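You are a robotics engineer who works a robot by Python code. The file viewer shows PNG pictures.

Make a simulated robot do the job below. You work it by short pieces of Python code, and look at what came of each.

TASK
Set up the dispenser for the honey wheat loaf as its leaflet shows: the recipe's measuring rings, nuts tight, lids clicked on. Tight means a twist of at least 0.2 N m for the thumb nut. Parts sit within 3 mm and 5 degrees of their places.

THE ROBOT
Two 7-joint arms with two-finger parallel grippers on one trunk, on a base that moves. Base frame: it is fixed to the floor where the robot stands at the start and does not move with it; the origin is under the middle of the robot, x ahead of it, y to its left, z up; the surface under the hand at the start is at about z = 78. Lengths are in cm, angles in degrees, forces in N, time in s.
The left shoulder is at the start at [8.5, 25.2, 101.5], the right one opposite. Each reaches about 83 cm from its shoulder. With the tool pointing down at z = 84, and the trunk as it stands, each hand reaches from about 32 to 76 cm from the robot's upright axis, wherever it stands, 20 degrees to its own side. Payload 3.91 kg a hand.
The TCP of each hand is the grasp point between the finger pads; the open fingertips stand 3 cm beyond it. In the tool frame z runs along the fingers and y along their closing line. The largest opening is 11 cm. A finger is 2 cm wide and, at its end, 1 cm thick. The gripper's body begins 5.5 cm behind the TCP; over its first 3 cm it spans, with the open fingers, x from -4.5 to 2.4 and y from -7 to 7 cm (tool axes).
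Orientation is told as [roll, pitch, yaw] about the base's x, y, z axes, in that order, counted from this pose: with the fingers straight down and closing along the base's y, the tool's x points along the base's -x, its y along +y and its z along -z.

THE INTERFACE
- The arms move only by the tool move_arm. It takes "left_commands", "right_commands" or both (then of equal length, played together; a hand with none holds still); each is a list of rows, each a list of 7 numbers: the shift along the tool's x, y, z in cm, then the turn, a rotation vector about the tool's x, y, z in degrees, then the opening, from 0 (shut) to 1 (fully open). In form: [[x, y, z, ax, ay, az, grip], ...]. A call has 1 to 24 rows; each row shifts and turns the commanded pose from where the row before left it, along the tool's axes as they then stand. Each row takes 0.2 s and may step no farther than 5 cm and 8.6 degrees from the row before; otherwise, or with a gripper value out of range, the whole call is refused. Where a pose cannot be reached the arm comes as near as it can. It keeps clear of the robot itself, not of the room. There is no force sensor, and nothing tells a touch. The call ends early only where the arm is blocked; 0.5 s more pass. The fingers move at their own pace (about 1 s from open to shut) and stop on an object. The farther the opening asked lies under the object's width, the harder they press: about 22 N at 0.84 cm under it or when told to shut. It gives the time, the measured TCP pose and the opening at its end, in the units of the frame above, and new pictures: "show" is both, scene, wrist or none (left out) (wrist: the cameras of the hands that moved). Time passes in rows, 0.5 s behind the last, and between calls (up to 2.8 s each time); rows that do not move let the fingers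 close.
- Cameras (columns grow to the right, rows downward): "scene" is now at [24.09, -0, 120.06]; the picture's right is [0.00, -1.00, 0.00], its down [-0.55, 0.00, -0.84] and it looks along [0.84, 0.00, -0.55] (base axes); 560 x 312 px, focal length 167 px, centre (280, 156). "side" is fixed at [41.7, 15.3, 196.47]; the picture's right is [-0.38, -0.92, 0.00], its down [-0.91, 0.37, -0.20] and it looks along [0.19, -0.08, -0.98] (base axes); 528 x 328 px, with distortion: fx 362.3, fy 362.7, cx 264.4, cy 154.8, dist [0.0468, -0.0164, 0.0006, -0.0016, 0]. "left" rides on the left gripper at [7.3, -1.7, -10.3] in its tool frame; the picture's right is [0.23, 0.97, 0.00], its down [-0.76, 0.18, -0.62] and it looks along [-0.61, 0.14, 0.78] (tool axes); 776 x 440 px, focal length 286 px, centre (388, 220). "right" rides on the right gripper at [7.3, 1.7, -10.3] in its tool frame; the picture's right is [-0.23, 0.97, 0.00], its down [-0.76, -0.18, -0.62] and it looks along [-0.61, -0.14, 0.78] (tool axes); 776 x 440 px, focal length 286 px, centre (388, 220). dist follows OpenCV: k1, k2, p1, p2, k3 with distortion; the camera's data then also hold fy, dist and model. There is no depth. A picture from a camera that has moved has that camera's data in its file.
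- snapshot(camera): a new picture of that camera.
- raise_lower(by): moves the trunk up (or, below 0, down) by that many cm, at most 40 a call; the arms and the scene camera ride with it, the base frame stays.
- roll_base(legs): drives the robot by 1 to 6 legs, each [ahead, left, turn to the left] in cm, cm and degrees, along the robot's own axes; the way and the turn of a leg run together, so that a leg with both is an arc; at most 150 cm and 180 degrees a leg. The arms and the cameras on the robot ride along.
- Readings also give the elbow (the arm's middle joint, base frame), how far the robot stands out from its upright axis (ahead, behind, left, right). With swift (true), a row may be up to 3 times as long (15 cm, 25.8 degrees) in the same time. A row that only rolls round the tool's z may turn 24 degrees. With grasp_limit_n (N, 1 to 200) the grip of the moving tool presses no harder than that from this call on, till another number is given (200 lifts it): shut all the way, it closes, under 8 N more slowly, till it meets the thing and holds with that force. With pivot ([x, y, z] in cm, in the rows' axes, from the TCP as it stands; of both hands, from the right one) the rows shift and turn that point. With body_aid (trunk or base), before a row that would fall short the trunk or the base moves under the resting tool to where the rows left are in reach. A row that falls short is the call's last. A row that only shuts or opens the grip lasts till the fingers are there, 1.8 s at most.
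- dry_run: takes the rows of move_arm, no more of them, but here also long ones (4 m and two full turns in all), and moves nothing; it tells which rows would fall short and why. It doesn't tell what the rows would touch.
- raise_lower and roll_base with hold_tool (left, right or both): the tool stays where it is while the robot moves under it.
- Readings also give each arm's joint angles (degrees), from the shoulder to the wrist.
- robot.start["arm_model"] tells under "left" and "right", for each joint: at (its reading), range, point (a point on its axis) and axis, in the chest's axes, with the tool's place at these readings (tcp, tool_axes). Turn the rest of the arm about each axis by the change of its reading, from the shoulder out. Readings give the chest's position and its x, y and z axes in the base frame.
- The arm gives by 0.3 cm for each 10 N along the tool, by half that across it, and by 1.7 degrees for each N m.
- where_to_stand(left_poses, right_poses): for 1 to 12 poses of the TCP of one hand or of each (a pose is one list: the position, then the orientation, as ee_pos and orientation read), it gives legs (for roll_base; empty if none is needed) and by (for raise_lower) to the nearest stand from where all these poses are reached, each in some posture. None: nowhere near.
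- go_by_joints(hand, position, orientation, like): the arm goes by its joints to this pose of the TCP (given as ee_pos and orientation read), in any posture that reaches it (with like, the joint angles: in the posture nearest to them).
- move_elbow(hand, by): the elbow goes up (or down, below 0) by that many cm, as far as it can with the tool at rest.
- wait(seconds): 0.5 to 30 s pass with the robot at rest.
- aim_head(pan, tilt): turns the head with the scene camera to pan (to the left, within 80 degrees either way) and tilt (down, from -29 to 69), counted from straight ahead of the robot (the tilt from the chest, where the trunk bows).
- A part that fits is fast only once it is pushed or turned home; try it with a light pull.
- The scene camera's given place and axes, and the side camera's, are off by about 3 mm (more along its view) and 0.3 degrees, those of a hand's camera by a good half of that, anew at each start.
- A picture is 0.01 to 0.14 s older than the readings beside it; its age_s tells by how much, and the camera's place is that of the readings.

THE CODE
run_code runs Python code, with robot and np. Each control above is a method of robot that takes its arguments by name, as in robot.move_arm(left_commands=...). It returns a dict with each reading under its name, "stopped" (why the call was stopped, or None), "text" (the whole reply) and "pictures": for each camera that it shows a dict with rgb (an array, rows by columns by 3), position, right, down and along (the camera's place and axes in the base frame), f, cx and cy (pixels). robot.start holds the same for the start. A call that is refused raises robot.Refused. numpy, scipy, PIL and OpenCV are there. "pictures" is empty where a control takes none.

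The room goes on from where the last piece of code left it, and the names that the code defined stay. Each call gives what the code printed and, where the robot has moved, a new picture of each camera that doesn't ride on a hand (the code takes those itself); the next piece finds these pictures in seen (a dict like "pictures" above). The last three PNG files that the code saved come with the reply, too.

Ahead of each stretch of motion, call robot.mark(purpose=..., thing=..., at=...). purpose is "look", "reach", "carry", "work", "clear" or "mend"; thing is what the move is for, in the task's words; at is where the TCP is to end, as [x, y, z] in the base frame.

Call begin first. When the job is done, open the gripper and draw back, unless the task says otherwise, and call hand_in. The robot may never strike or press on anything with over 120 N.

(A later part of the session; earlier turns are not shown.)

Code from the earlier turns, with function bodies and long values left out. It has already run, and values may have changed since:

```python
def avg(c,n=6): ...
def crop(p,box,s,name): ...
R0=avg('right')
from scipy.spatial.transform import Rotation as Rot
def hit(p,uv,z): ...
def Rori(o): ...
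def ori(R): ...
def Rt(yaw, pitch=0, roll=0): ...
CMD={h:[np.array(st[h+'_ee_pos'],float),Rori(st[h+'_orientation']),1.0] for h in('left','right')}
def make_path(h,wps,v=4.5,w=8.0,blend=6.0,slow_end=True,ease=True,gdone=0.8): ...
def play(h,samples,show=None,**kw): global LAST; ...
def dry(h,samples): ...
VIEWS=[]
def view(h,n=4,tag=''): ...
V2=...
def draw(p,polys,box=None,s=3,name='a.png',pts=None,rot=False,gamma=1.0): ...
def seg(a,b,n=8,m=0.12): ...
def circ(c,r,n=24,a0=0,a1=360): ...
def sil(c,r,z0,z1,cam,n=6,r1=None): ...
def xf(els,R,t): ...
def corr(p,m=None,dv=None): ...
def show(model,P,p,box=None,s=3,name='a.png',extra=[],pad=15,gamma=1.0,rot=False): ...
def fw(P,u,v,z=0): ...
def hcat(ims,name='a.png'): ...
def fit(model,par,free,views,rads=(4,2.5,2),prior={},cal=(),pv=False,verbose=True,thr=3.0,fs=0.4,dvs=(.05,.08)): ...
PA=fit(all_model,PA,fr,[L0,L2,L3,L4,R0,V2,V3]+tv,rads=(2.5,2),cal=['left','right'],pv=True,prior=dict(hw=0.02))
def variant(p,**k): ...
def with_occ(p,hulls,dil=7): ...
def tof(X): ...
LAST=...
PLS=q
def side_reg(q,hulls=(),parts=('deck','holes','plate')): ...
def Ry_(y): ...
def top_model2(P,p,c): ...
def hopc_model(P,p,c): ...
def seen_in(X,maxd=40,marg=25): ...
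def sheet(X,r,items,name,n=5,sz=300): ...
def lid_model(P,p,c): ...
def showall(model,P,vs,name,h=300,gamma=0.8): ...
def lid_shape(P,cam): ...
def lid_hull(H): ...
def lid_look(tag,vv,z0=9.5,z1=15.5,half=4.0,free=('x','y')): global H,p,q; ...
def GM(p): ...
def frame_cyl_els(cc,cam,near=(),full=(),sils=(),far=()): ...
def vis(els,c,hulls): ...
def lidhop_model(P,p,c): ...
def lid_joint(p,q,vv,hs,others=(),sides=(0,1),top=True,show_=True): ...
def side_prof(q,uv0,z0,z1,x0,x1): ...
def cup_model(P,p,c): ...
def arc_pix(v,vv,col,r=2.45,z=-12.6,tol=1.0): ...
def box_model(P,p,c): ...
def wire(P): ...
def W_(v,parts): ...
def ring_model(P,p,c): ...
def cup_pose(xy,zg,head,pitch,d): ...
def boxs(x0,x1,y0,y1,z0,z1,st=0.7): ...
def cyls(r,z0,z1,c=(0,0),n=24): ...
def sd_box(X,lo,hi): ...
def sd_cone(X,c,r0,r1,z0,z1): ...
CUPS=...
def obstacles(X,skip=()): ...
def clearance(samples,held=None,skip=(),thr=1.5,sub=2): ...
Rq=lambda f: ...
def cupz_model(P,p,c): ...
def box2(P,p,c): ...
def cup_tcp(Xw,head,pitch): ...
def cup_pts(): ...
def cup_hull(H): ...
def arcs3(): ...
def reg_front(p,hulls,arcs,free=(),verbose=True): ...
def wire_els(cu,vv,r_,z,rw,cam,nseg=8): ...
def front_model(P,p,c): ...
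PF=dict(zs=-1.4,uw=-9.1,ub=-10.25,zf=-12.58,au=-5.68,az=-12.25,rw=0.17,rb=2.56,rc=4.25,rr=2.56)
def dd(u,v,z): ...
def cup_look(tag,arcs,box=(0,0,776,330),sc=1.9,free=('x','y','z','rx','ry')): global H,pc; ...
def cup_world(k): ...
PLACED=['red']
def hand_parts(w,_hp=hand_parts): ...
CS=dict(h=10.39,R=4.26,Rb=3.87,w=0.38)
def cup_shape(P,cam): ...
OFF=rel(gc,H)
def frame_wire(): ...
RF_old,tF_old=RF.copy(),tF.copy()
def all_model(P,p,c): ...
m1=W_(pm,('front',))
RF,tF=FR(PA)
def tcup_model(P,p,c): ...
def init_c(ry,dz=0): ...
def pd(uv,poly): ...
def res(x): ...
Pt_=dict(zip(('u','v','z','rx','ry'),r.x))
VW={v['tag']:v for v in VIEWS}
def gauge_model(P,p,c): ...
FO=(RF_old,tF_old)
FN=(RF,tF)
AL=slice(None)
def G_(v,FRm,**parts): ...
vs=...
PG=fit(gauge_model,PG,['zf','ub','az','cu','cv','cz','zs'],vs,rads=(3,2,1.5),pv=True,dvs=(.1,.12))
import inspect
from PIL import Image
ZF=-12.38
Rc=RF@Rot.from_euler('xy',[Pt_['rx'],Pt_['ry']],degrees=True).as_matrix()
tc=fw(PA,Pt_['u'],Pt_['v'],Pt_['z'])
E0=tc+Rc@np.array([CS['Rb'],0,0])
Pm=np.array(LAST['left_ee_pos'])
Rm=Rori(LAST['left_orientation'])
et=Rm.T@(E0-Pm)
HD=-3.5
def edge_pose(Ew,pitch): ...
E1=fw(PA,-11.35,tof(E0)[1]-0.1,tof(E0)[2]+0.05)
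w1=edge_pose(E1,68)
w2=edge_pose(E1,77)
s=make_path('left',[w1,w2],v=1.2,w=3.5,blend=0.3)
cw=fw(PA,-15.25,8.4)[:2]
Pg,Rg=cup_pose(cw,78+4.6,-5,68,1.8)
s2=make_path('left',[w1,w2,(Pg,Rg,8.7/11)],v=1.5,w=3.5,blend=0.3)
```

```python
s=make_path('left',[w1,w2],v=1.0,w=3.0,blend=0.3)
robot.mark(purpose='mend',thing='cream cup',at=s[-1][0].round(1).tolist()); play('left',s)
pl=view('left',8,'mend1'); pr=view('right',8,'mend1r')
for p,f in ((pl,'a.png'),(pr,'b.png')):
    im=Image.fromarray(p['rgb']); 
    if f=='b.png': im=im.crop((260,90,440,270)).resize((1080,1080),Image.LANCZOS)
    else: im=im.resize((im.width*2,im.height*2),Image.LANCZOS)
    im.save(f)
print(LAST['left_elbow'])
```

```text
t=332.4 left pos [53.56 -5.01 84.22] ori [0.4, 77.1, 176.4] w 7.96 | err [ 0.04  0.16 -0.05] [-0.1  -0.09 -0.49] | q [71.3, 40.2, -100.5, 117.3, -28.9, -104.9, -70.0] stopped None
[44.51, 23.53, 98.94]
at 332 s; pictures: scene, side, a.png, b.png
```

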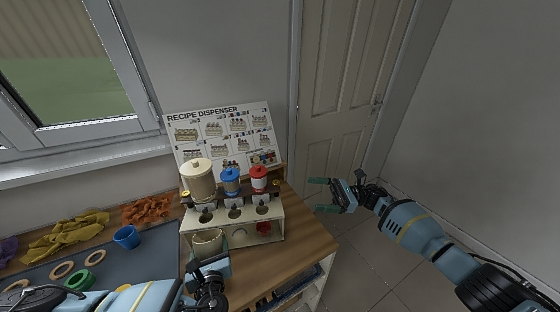

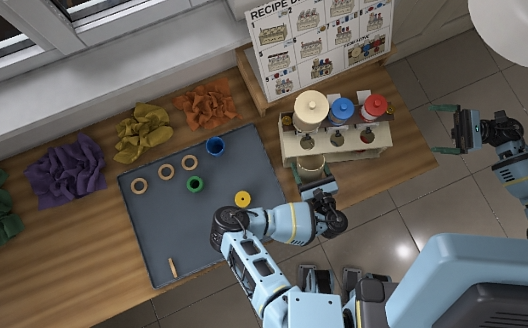

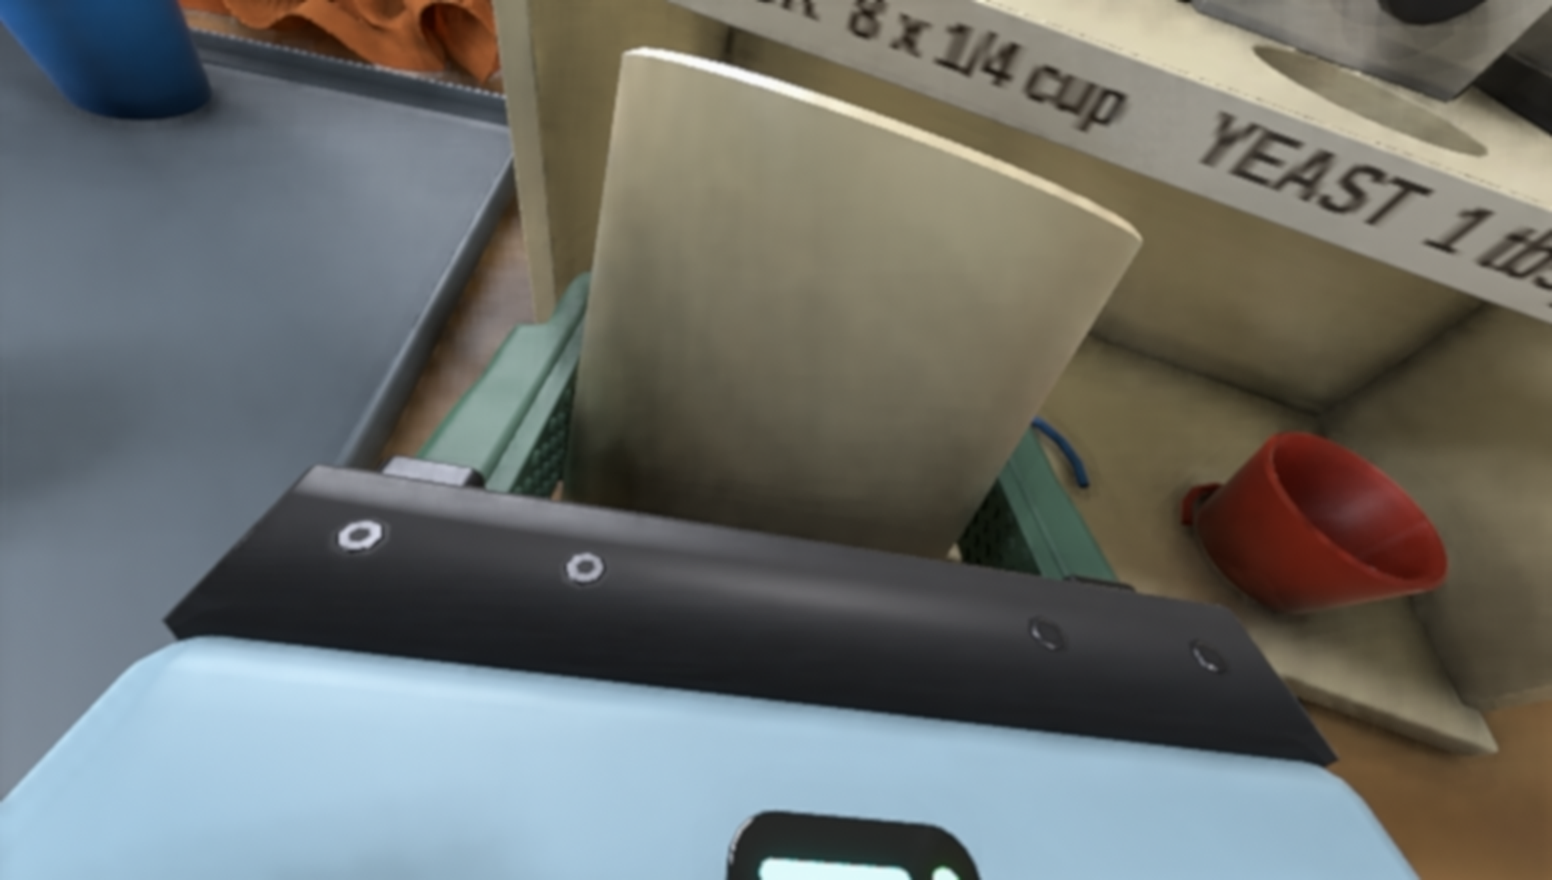

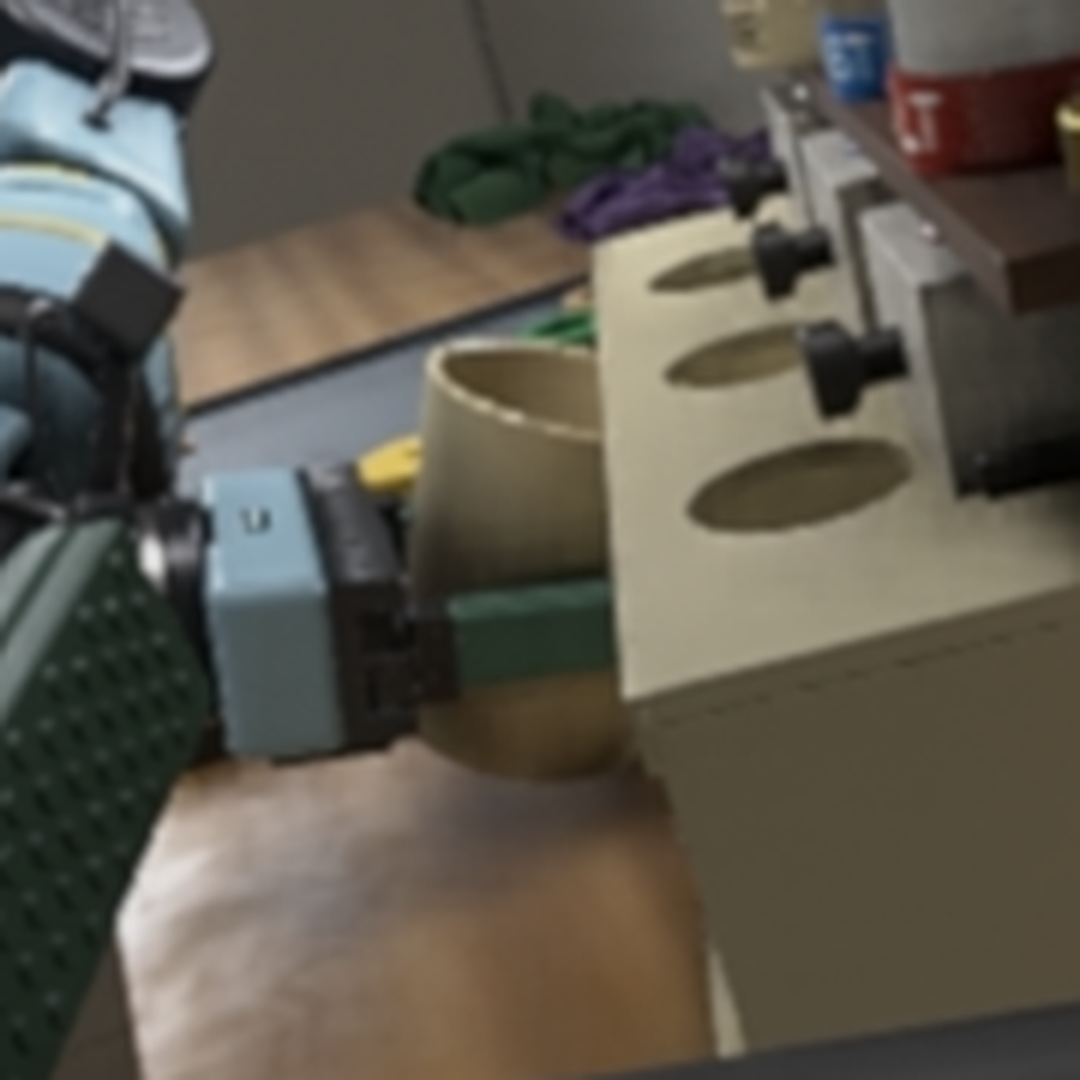

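```python
Pm2=np.array(LAST['left_ee_pos']); Rm2=Rori(LAST['left_orientation'])
Rc2=Rm2@Rm.T@Rc; tc2=Pm2+Rm2@Rm.T@(tc-Pm)
e=Rot.from_matrix(RF.T@Rc2).as_euler('xyz',degrees=True); print('pred',tof(tc2),e)
ax=RF.T@Rc2[:,2]; ry0=np.degrees(np.arctan2(ax[0],ax[2])); rx0=-np.degrees(np.arcsin(ax[1]))
P0=dict(u=tof(tc2)[0],v=tof(tc2)[1],z=tof(tc2)[2],rx=rx0,ry=ry0); print(P0)
print([ (v.get('tag'),v.get('parts'),v.get('dv')) for v in VIEWS[-8:]])
hull=[np.vstack([cyls(CS['Rb']+.03,0,0),cyls(CS['R']+.03,CS['h'],CS['h'])])@Rc2.T+tc2]
reg_front(pl,hull+[cup_world('red')],[(0,'rb')]); print(pl['dv'])
side_reg(pr,hull); print(pr['dv'])
vl=W_(pl,('sil','rim')); vl['mask']=GM(pl); vr=W_(pr,('silhi','bot','rimo'))
Pt2=fit(tcup_model,P0,['u','v','z','rx','ry'],[vl,vr],rads=(3,2,1.5))
print(Pt2)
show(tcup_model,Pt2,vl,(200,0,640,320),2.5,'a.png'); show(tcup_model,Pt2,vr,(290,120,400,240),8,'b.png')
Rc2=RF@Rot.from_euler('xy',[Pt2['rx'],Pt2['ry']],degrees=True).as_matrix(); tc2=fw(PA,Pt2['u'],Pt2['v'],Pt2['z'])
B=cyls(CS['Rb'],0,0,n=90)@Rc2.T+tc2; i=B[:,2].argmin(); print('low',B[i],tof(B[i]), 'axis in tool',Rm2.T@Rc2[:,2],Rm2.T@(tc2-Pm2))
```

```text
pred [-14.81   8.44 -11.43] [ 0.64 26.32  0.67]
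{'u': np.float64(-14.809372547019246), 'v': np.float64(8.440682843175477), 'z': np.float64(-11.427992034601203), 'rx': np.float64(0.34128835666415835), 'ry': np.float64(26.328986923146203)}
[('preCreamC', None, None), ('gripCreamC', None, None), ('frontCreamC', None, array([-0.15, -0.02, -0.21,  0.01, -0.01, -0.09])), ('inCreamC', None, array([-0.06, -0.02,  0.02,  0.02, -0.09,  0.11])), ('mishapR', None, array([-0.13,  0.1 ,  0.09, -0.12,  0.12,  0.06])), ('mishapL', None, None), ('mend1', None, None), ('mend1r', None, None)]

  res [('mend1', 94, 0.17)]
  dv [[-0.03, 0.18, -0.26, -0.05, 0.04, 0.02]]
[-0.03  0.18 -0.26 -0.05  0.04  0.02]
[-0.03 -0.03 -0.01 -0.07 -0.   -0.03]
u=-14.92(0.06) v=8.22(0.02) z=-11.42(0.01) rx=-0.15(0.11) ry=26.26(0.29)
  res [('mend1', 25, 0.1), ('mend1r', 29, 0.45)]
{'u': np.float64(-14.923541964760702), 'v': np.float64(8.216714980303635), 'z': np.float64(-11.424204109440263), 'rx': np.float64(-0.1458289676611836), 'ry': np.float64(26.25812892060311)}
low [53.8  -5.35 78.44] [-11.45   8.22 -13.14] axis in tool [0.97 0.09 0.22] [-4.66 -0.41 -2.14]
at 332 s; pictures: a.png, b.png
```

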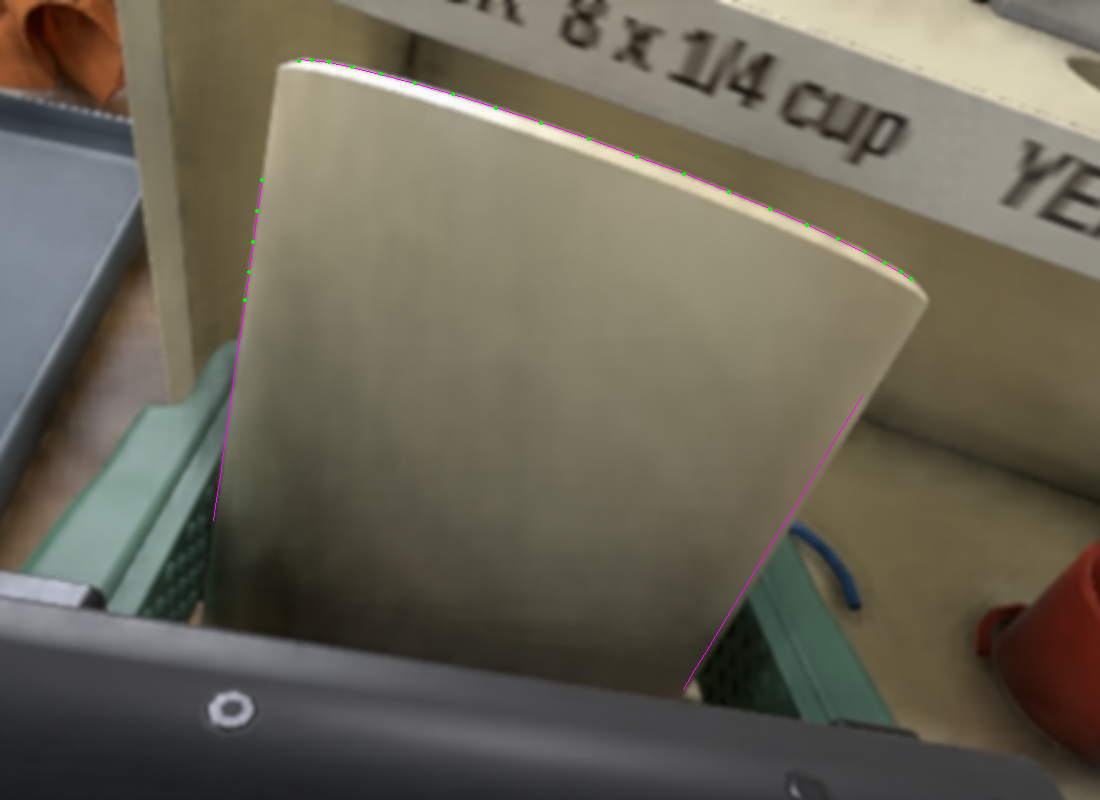

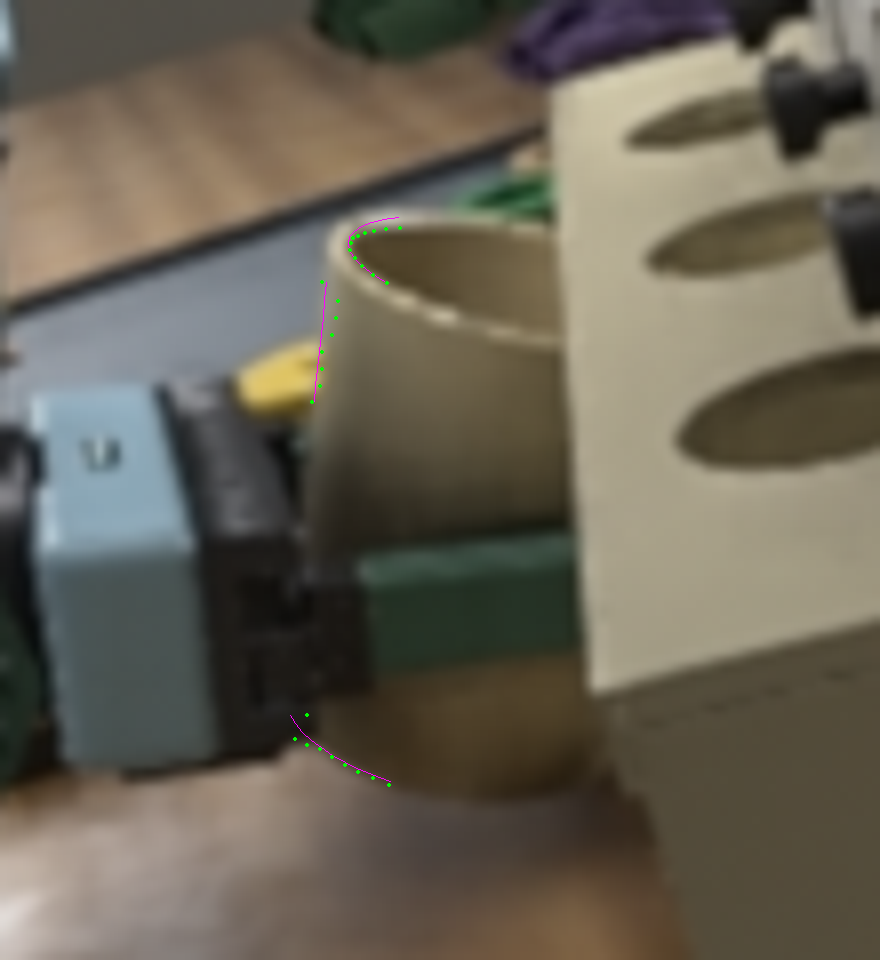

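```python
P1=CMD['left'][0].copy(); R1=CMD['left'][1]; g0=CMD['left'][2]
cw=fw(PA,-15.32,8.3)[:2]; Pg,Rg=cup_pose(cw,78+4.55,-4.5,68,1.8); print(Pg)
Pd=P1+[0,0,-0.45]
s=[(P1+[0,0,-0.28],R1,g0),(Pd,R1,g0),(Pd,R1,g0),(Pd,R1,9.0/11)]
sv=CMD['left']; CMD['left']=[Pd,R1,9.0/11]; s2=make_path('left',[(Pg,Rg,9.0/11)],v=0.8,w=3); CMD['left']=sv
s=s+s2; dry('left',s)
clearance(s,skip=('creamcup',),thr=2.0)
```

```text
[48.45 -4.07 83.22]
12 rows; every row is in reach
[((1.08, 3), ('finger', 'wall'))]
at 332 s; pictures: scene, side
```

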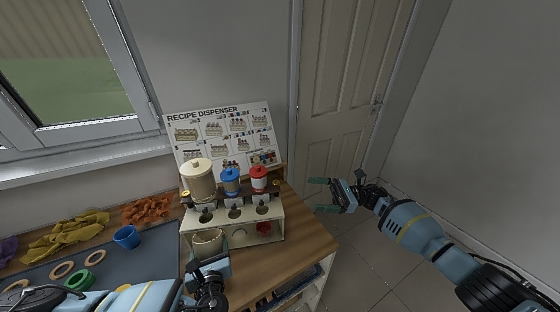

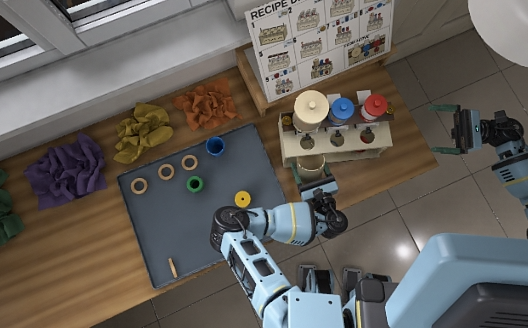

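```python
robot.mark(purpose='mend',thing='cream cup',at=s[-1][0].round(1).tolist()); play('left',s)
pl=view('left',8,'mend2'); pr=view('right',8,'mend2r')
for p,f in ((pl,'a.png'),(pr,'b.png')):
    im=Image.fromarray(p['rgb']); 
    if f=='b.png': im=im.crop((240,100,420,280)).resize((1080,1080),Image.LANCZOS)
    else: im=im.resize((im.width*2,im.height*2),Image.LANCZOS)
    im.save(f)
print(LAST['left_elbow'])
```

```text
t=335.4 left pos [48.33 -3.92 83.29] ori [-0.3, 68.2, 174.6] w 8.94 | err [-0.12  0.15  0.07] [ 0.09 -0.21 -0.62] | q [68.6, 41.0, -101.3, 125.5, -24.6, -108.4, -70.8] stopped None
[43.92, 24.46, 97.77]
at 335 s; pictures: scene, side, a.png, b.png
```

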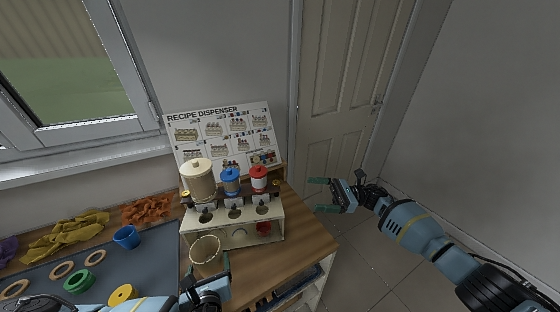

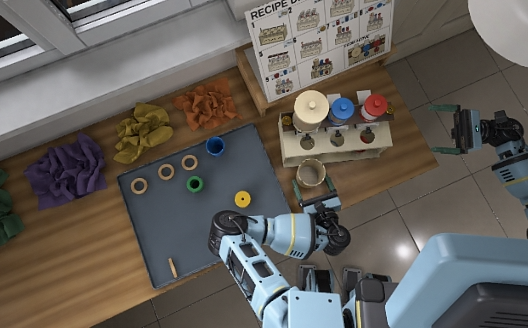

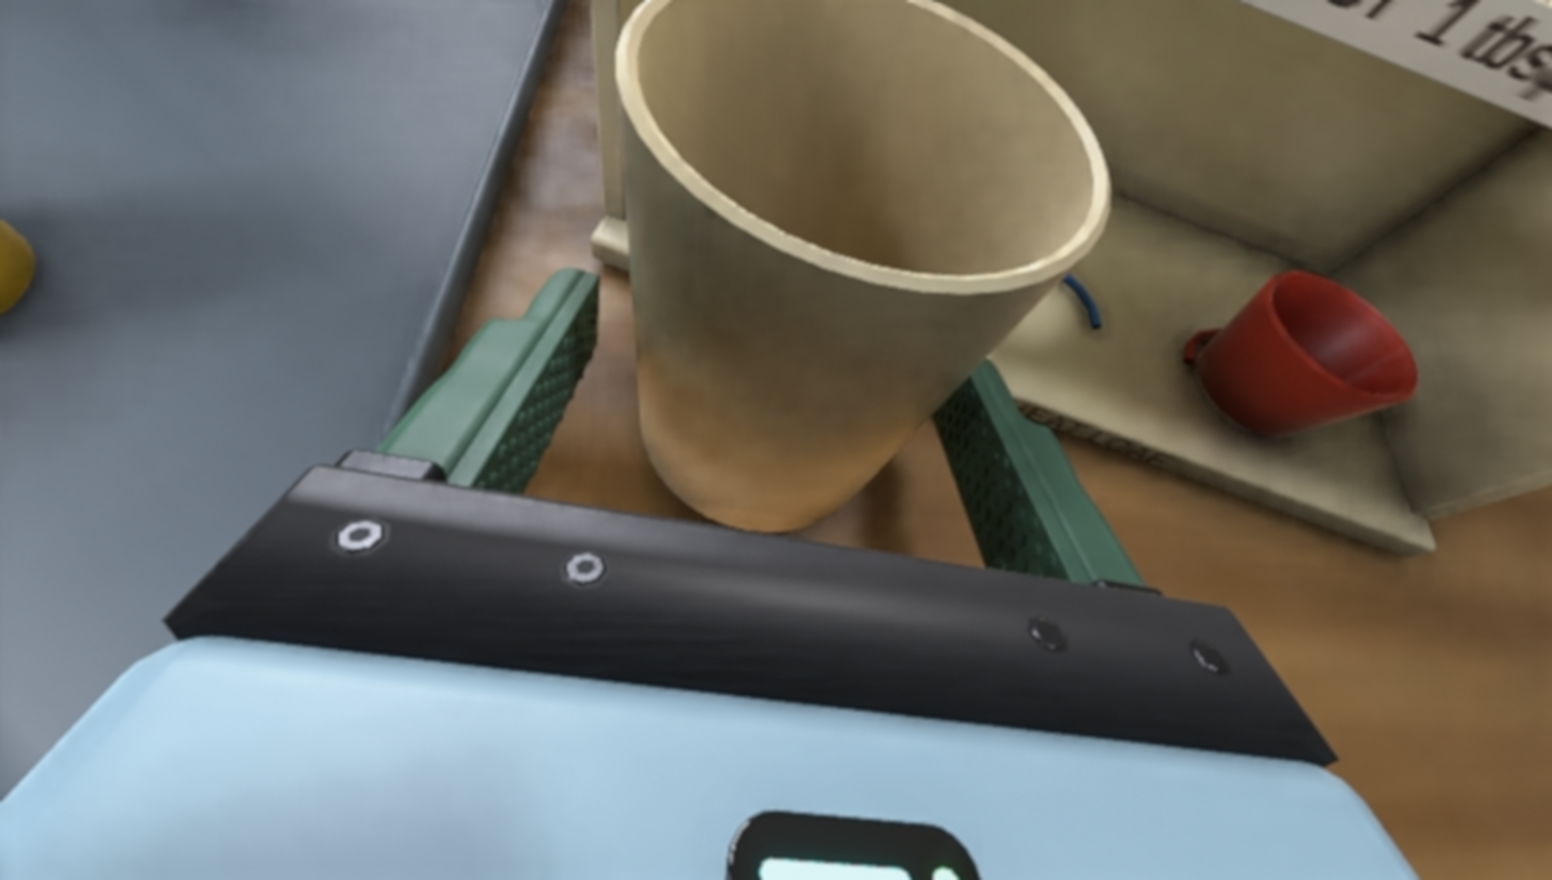

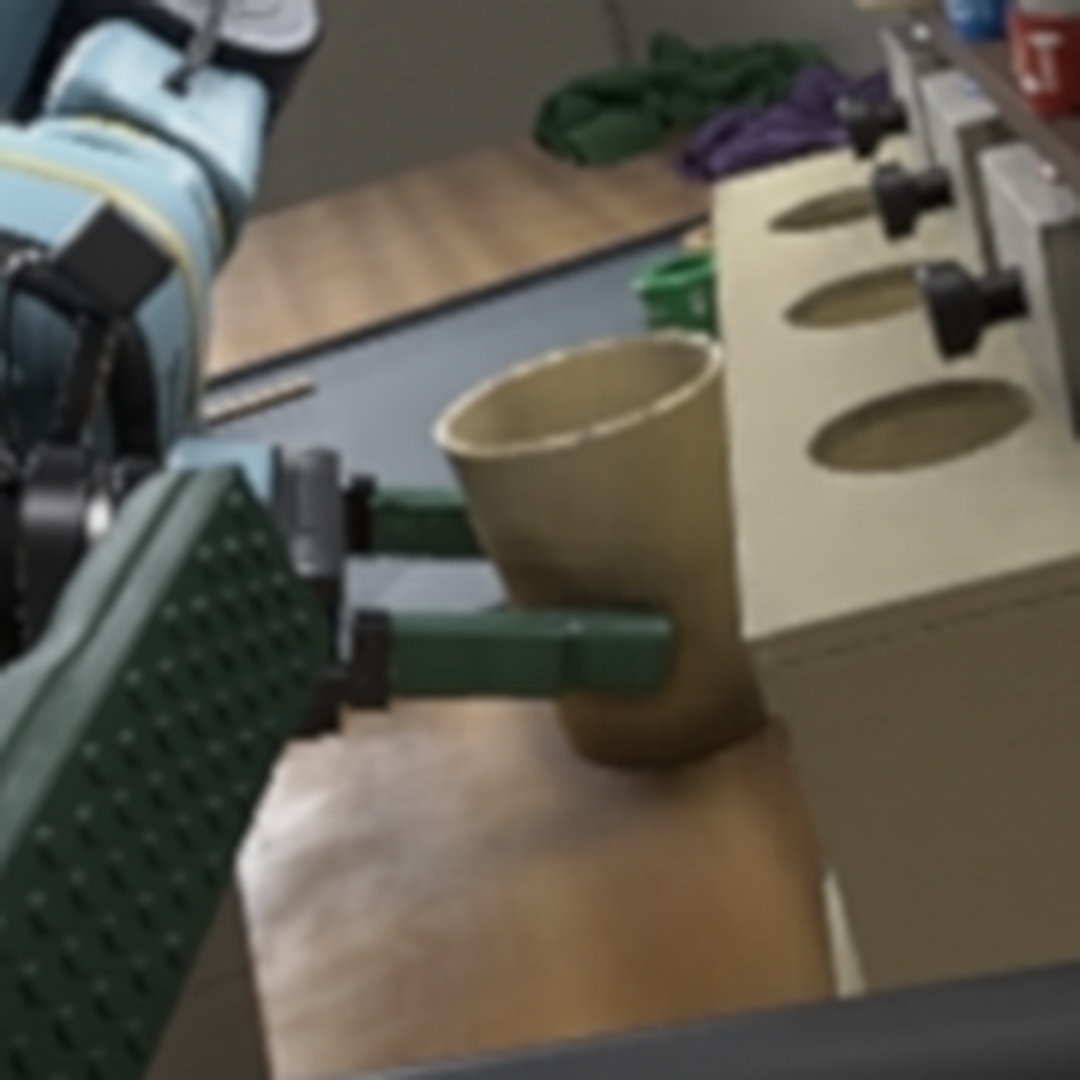

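```python
crop(pl,(270,70,370,170),10,'a.png') if False else None
Image.fromarray(pl['rgb']).crop((280,70,360,150)).resize((960,960),Image.BICUBIC).save('a.png')
Image.fromarray(pl['rgb']).crop((480,160,740,300)).resize((1560,840),Image.BICUBIC).save('b.png')
```

```text
(model, par, free, views, rads=(4, 2.5, 2), prior={}, cal=(), pv=False, verbose=True, thr=3.0, fs=0.4, dvs=(0.05, 0.08))
at 335 s; pictures: a.png, b.png
```

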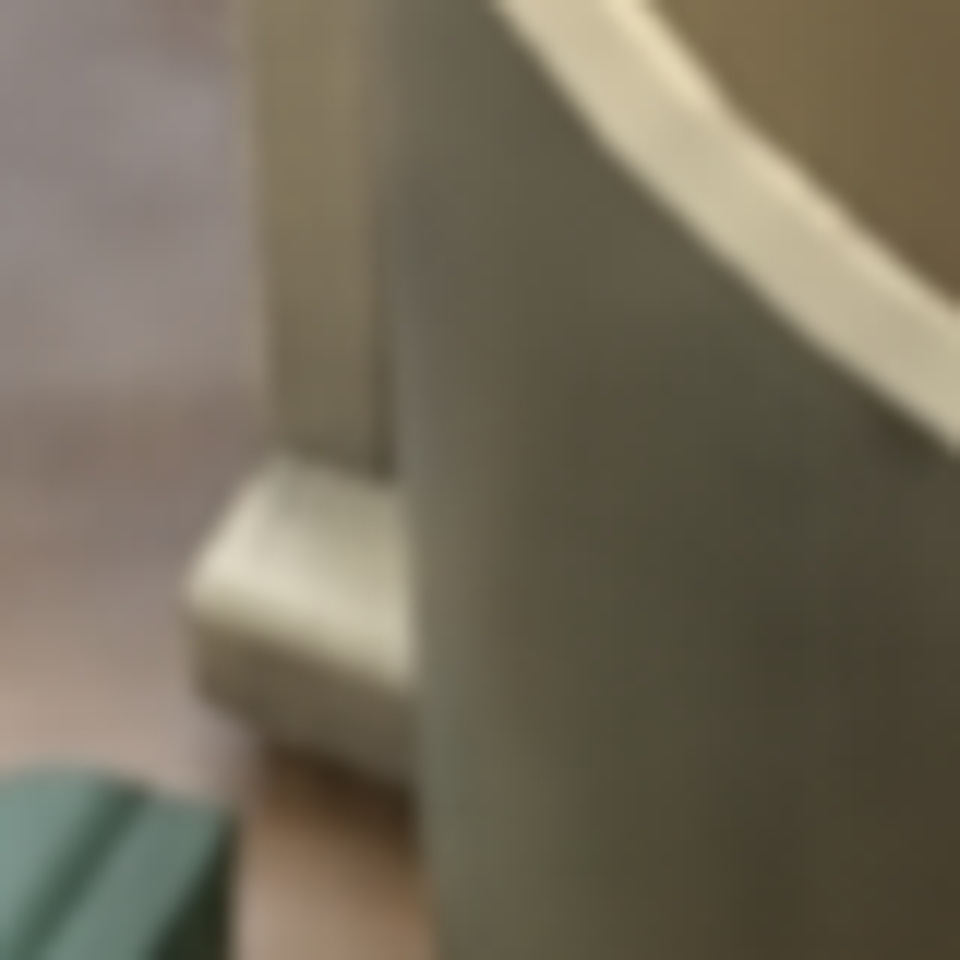

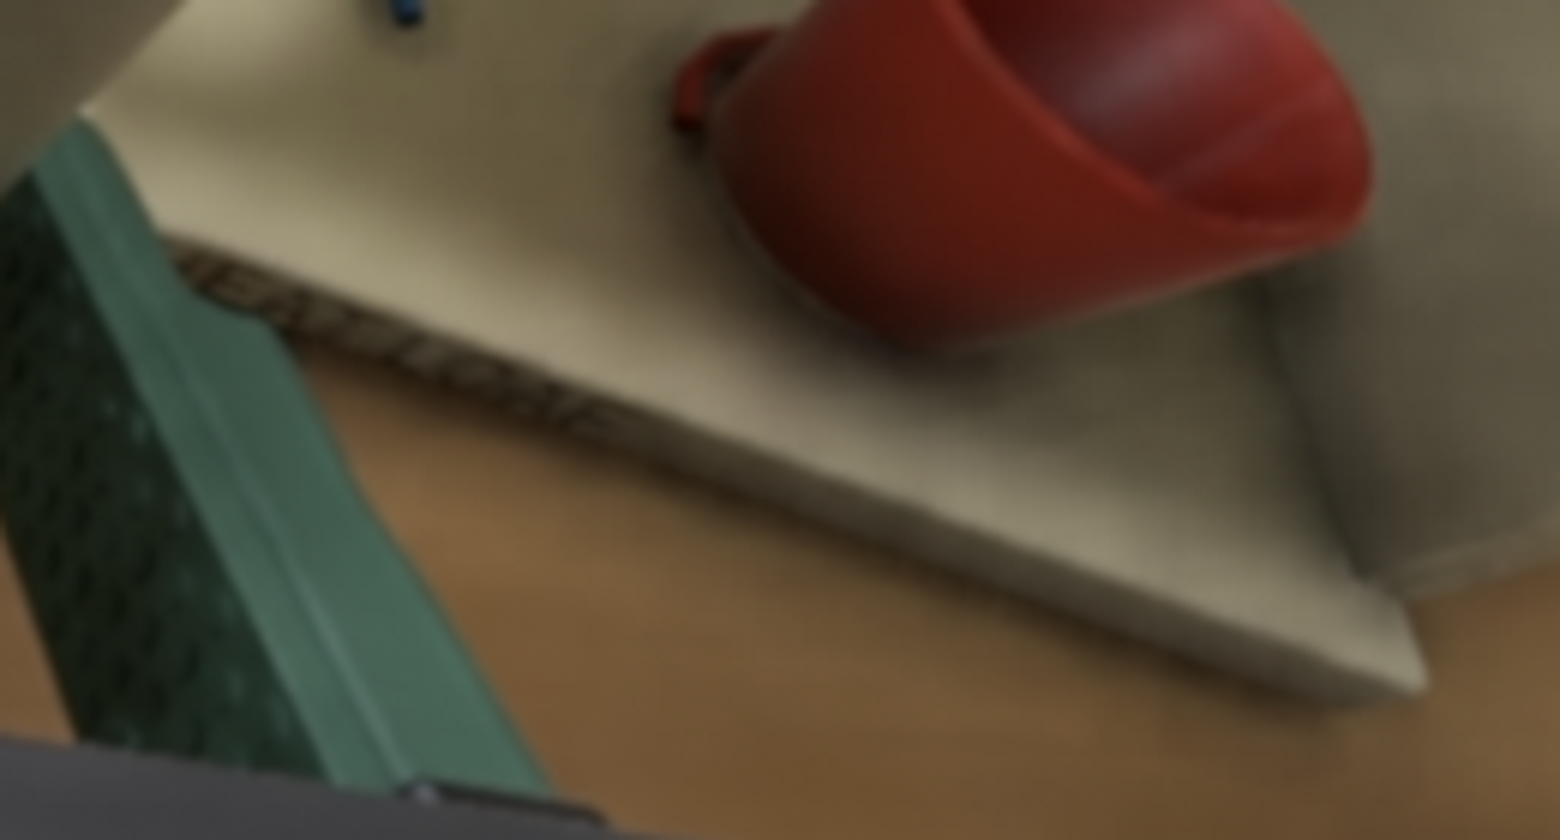

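```python
def scup(P,p,c):
    cam=RF.T@(c['position']-tF); cc=[P['u'],P['v']]; a=np.degrees(np.arctan2(cam[1]-cc[1],cam[0]-cc[0])); E=p['parts']; e=[]; z0=P['z0']; zt=P['zt']
    rr=lambda f:P['Rb']+f*(P['R']-P['Rb']); zz=lambda f:z0+f*(zt-z0)
    if 'far' in E: e+=[circ([*cc,zt],P['R'],30,a+100,a+260)]
    if 'nearo' in E: e+=[circ([*cc,zt],P['R'],24,a-60,a+60)]
    if 'neari' in E: e+=[circ([*cc,zt],P['R']-P['w'],24,a-70,a+70)]
    if 'bot' in E: e+=[circ([*cc,z0],P['Rb'],20,a-55,a+55)]
    if 'sil' in E: e+=sil(cc,rr(.08),zz(.08),zz(.92),cam,16,r1=rr(.92))
    if 'sil0' in E: e+=sil(cc,rr(.55),zz(.55),zz(.92),cam,8,r1=rr(.92))[1:]
    return xf(e,RF,tF)
PS=dict(u=-14.6,v=8.1,z0=-13.58,zt=-3.15,R=4.26,Rb=3.87,w=0.38)
pl.pop('dv',None)
X=hit(corr(pl),np.array([[431,58.]]),PA['f_z']-3.15) if False else None
vl=W_(pl,('far','nearo','neari','bot','sil')); vl['mask']=GM(pl)
PS=fit(scup,PS,['u','v'],[vl],rads=(14,8,4,2))
show(scup,PS,vl,(270,0,600,290),3.2,'a.png')
```

```text
u=-14.13(0.01) v=8.10(0.01)
  res [('mend2', 47, 0.41)]
at 335 s; pictures: a.png
```

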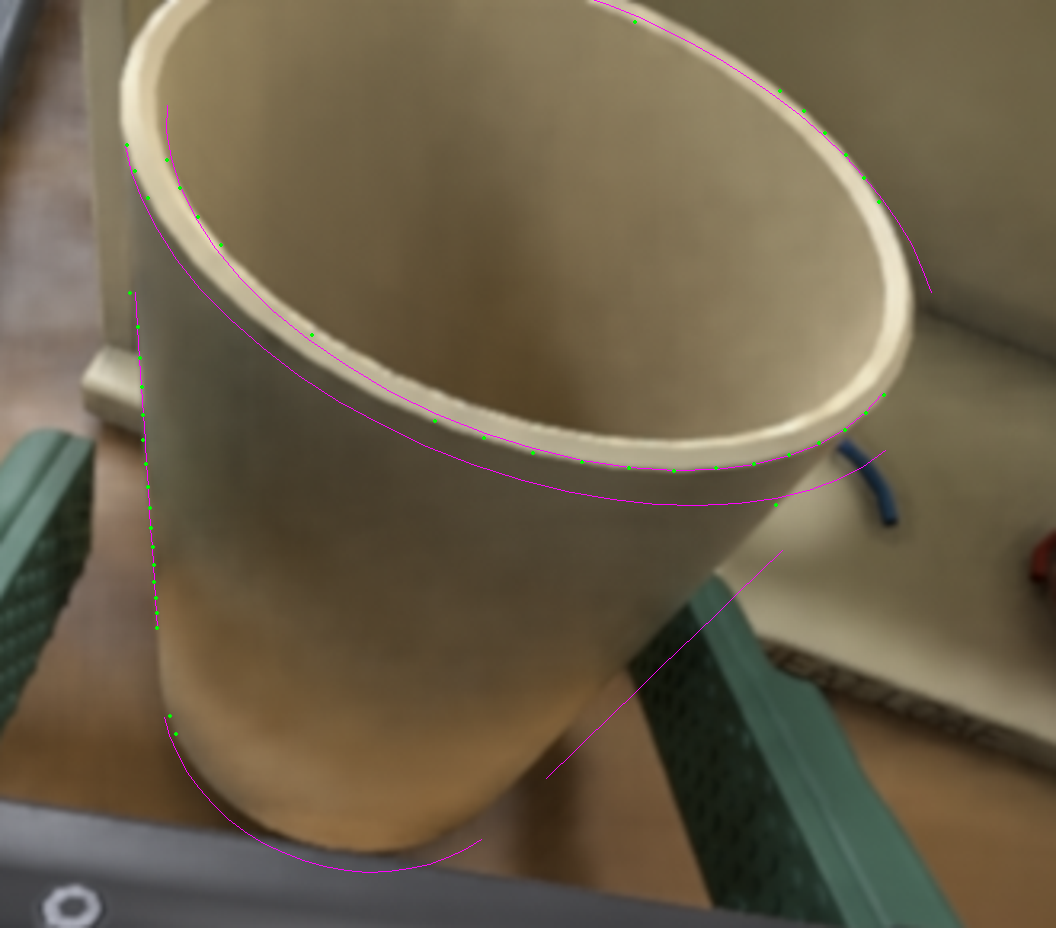

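```python
def scup(P,p,c):
    R=RF@Rot.from_euler('xy',[P['rx'],P['ry']],degrees=True).as_matrix(); t=fw(PA,P['u'],P['v'],P['z0'])
    cam=R.T@(c['position']-t); cc=[0,0]; a=np.degrees(np.arctan2(cam[1],cam[0])); E=p['parts']; e=[]; zt=P['h']
    rr=lambda f:P['Rb']+f*(P['R']-P['Rb']); zz=lambda f:f*zt
    if 'far' in E: e+=[circ([*cc,zt],P['R'],30,a+100,a+260)]
    if 'nearo' in E: e+=[circ([*cc,zt],P['R'],24,a-60,a+60)]
    if 'neari' in E: e+=[circ([*cc,zt],P['R']-P['w'],24,a-70,a+70)]
    if 'bot' in E: e+=[circ([*cc,0],P['Rb'],20,a-55,a+55)]
    if 'sil' in E: e+=sil(cc,rr(.08),zz(.08),zz(.92),cam,16,r1=rr(.92))
    if 'sil0' in E: e+=sil(cc,rr(.55),zz(.55),zz(.92),cam,8,r1=rr(.92))[1:]
    return xf(e,R,t)
PS=dict(u=-13.7,v=8.4,z0=-13.58,h=10.39,R=4.26,Rb=3.87,w=0.38,rx=0,ry=0)
vr=W_(pr,('far','bot','sil0')); vr['dv']=PLS['dv'].copy()
a=draw(corr(vl),[e[0] for e in scup(PS,vl,corr(vl))]+[e[0] for e in front_model(PF,{'arcs':[(0,'rb')]},corr(vl))],(270,0,776,290),3,'a.png')
a=draw(corr(vr),[e[0] for e in scup(PS,vr,corr(vr))],(280,130,400,250),8,'b.png')
po=avg('side',6); po['hand']='side'; po['parts']=('far',)
a=draw(corr(po),[e[0] for e in scup(PS,po,corr(po))]+[fw(PA,0,0,0)+circ([0,0,0],1,3)[0]*0,np.array([fw(PA,-10.25,-16,-12.4),fw(PA,-10.25,16,-12.4)]),np.array([fw(PA,-9.32,-16,0),fw(PA,-9.32,16,0)])],(270,120,370,210),10,'c.png')
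```

```text
at 335 s; pictures: a.png, b.png, c.png
```

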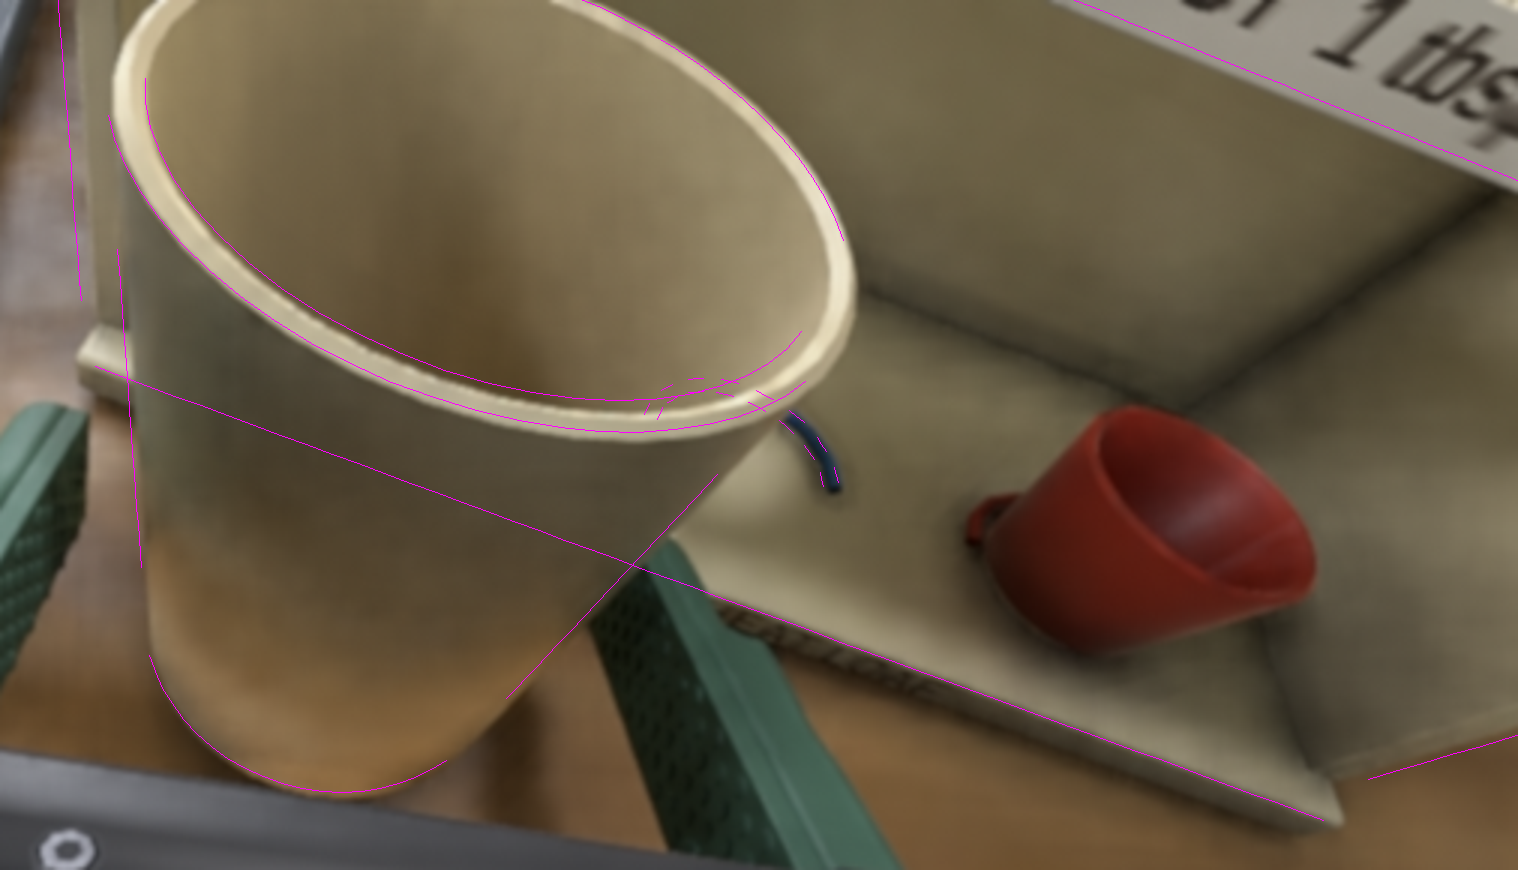

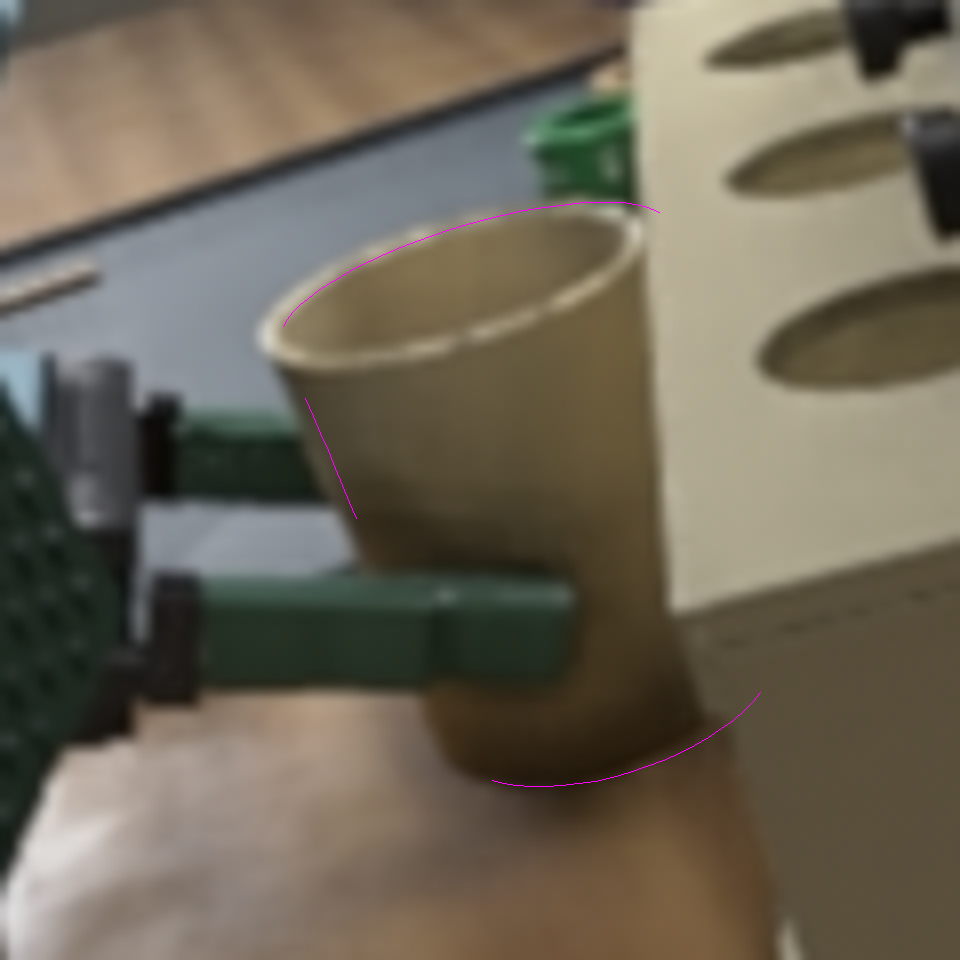

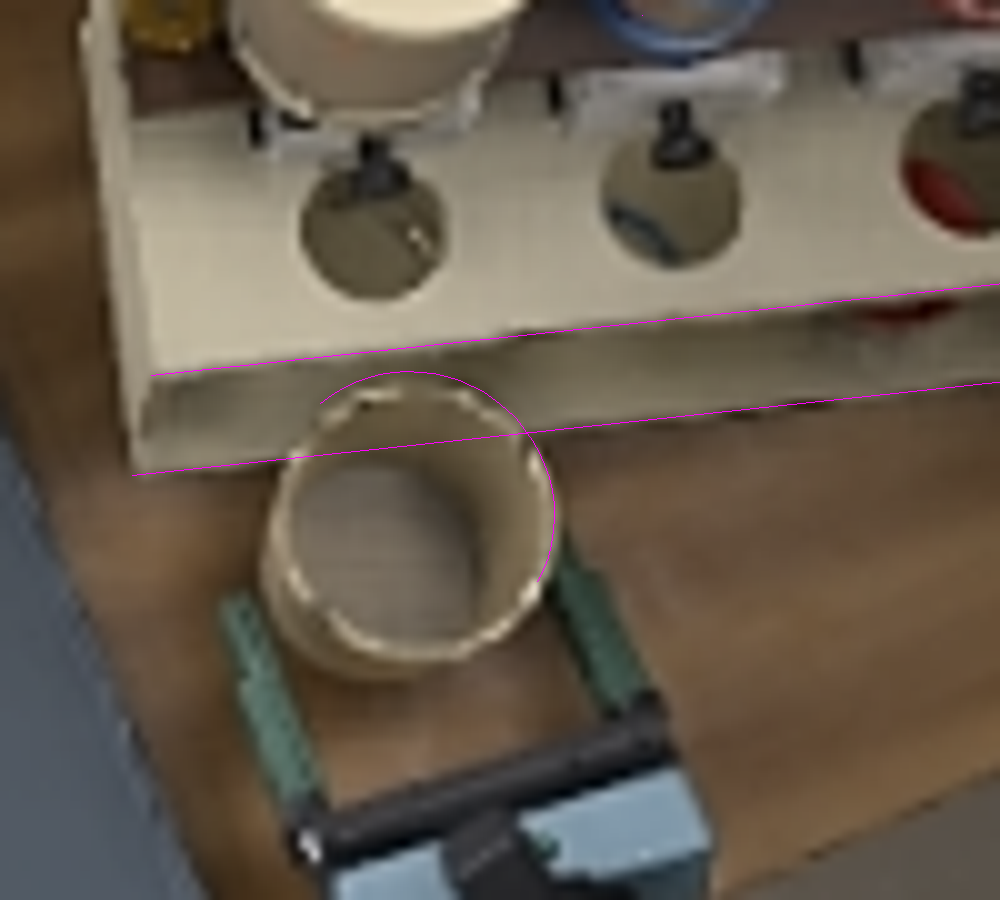

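```python
PS.update(u=-13.8,v=8.3)
vl=W_(pl,('far','nearo','neari','bot','sil')); vl['mask']=GM(pl); vl.pop('dv',None)
PSl=fit(scup,PS,['u','v'],[vl],rads=(3,2,1.5))
PSl=fit(scup,PSl,['u','v','R','Rb','w','h'],[vl],rads=(2,1.5),prior=dict(R=.03))
Hc=dict(zip('xyz',fw(PA,PSl['u'],PSl['v'],-13.58)),rx=0,ry=0,a=0)
side_reg(pr,cup_hull(Hc)); print('right dv',pr['dv'])
vr=W_(pr,('far','bot','sil0')); PSr=fit(scup,{**PS,'u':-14.1},['u','v','h'],[vr],rads=(3,2,1.5),prior=dict(v=.1))
po['parts']=('far',); 
print(PSl,PSr)
pl2=variant(pl); pl2.pop('dv',None); pl2['arcs']=[(0,'rb')]; with_occ(pl2,cup_hull(Hc)+[cup_world('red')])
fit(front_model,PF,[],[pl2],rads=(7,4,2,1.5),pv=True,dvs=(.15,.3)); print(pl2['dv'])
show(front_model,PF,pl2,(270,0,776,290),3,'a.png')
show(scup,PSl,vl,(270,0,600,290),3.2,'b.png'); show(scup,PSr,vr,(280,130,400,250),8,'c.png')
```

```text
u=-13.79(0.01) v=8.28(0.01)
  res [('mend2', 86, 0.43)]
u=-13.82(0.05) v=8.31(0.00) R=4.24(0.02) Rb=3.80(0.03) w=0.33(0.01) h=10.42(0.03)
  res [('mend2', 94, 0.23)]
right dv [-0.05 -0.04  0.02 -0.06  0.03 -0.02]
u=-13.97(0.05) v=8.46(0.07) h=10.37(0.03)
  res [('mend2r', 54, 0.34)]
{'u': np.float64(-13.821121826742132), 'v': np.float64(8.312425679732602), 'z0': -13.58, 'h': np.float64(10.415204105477361), 'R': np.float64(4.236159891242298), 'Rb': np.float64(3.8012217504536556), 'w': np.float64(0.3306782207573891), 'rx': 0, 'ry': 0} {'u': np.float64(-13.974352496841517), 'v': np.float64(8.46060126452584), 'z0': -13.58, 'h': np.float64(10.36771804116208), 'R': 4.26, 'Rb': 3.87, 'w': 0.38, 'rx': 0, 'ry': 0}

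  res [('mend2', 66, 0.13)]
  dv [[-0.17, 0.01, -0.17, 0.08, -0.04, -0.04]]
[-0.17  0.01 -0.17  0.08 -0.04 -0.04]
at 335 s; pictures: a.png, b.png, c.png
```

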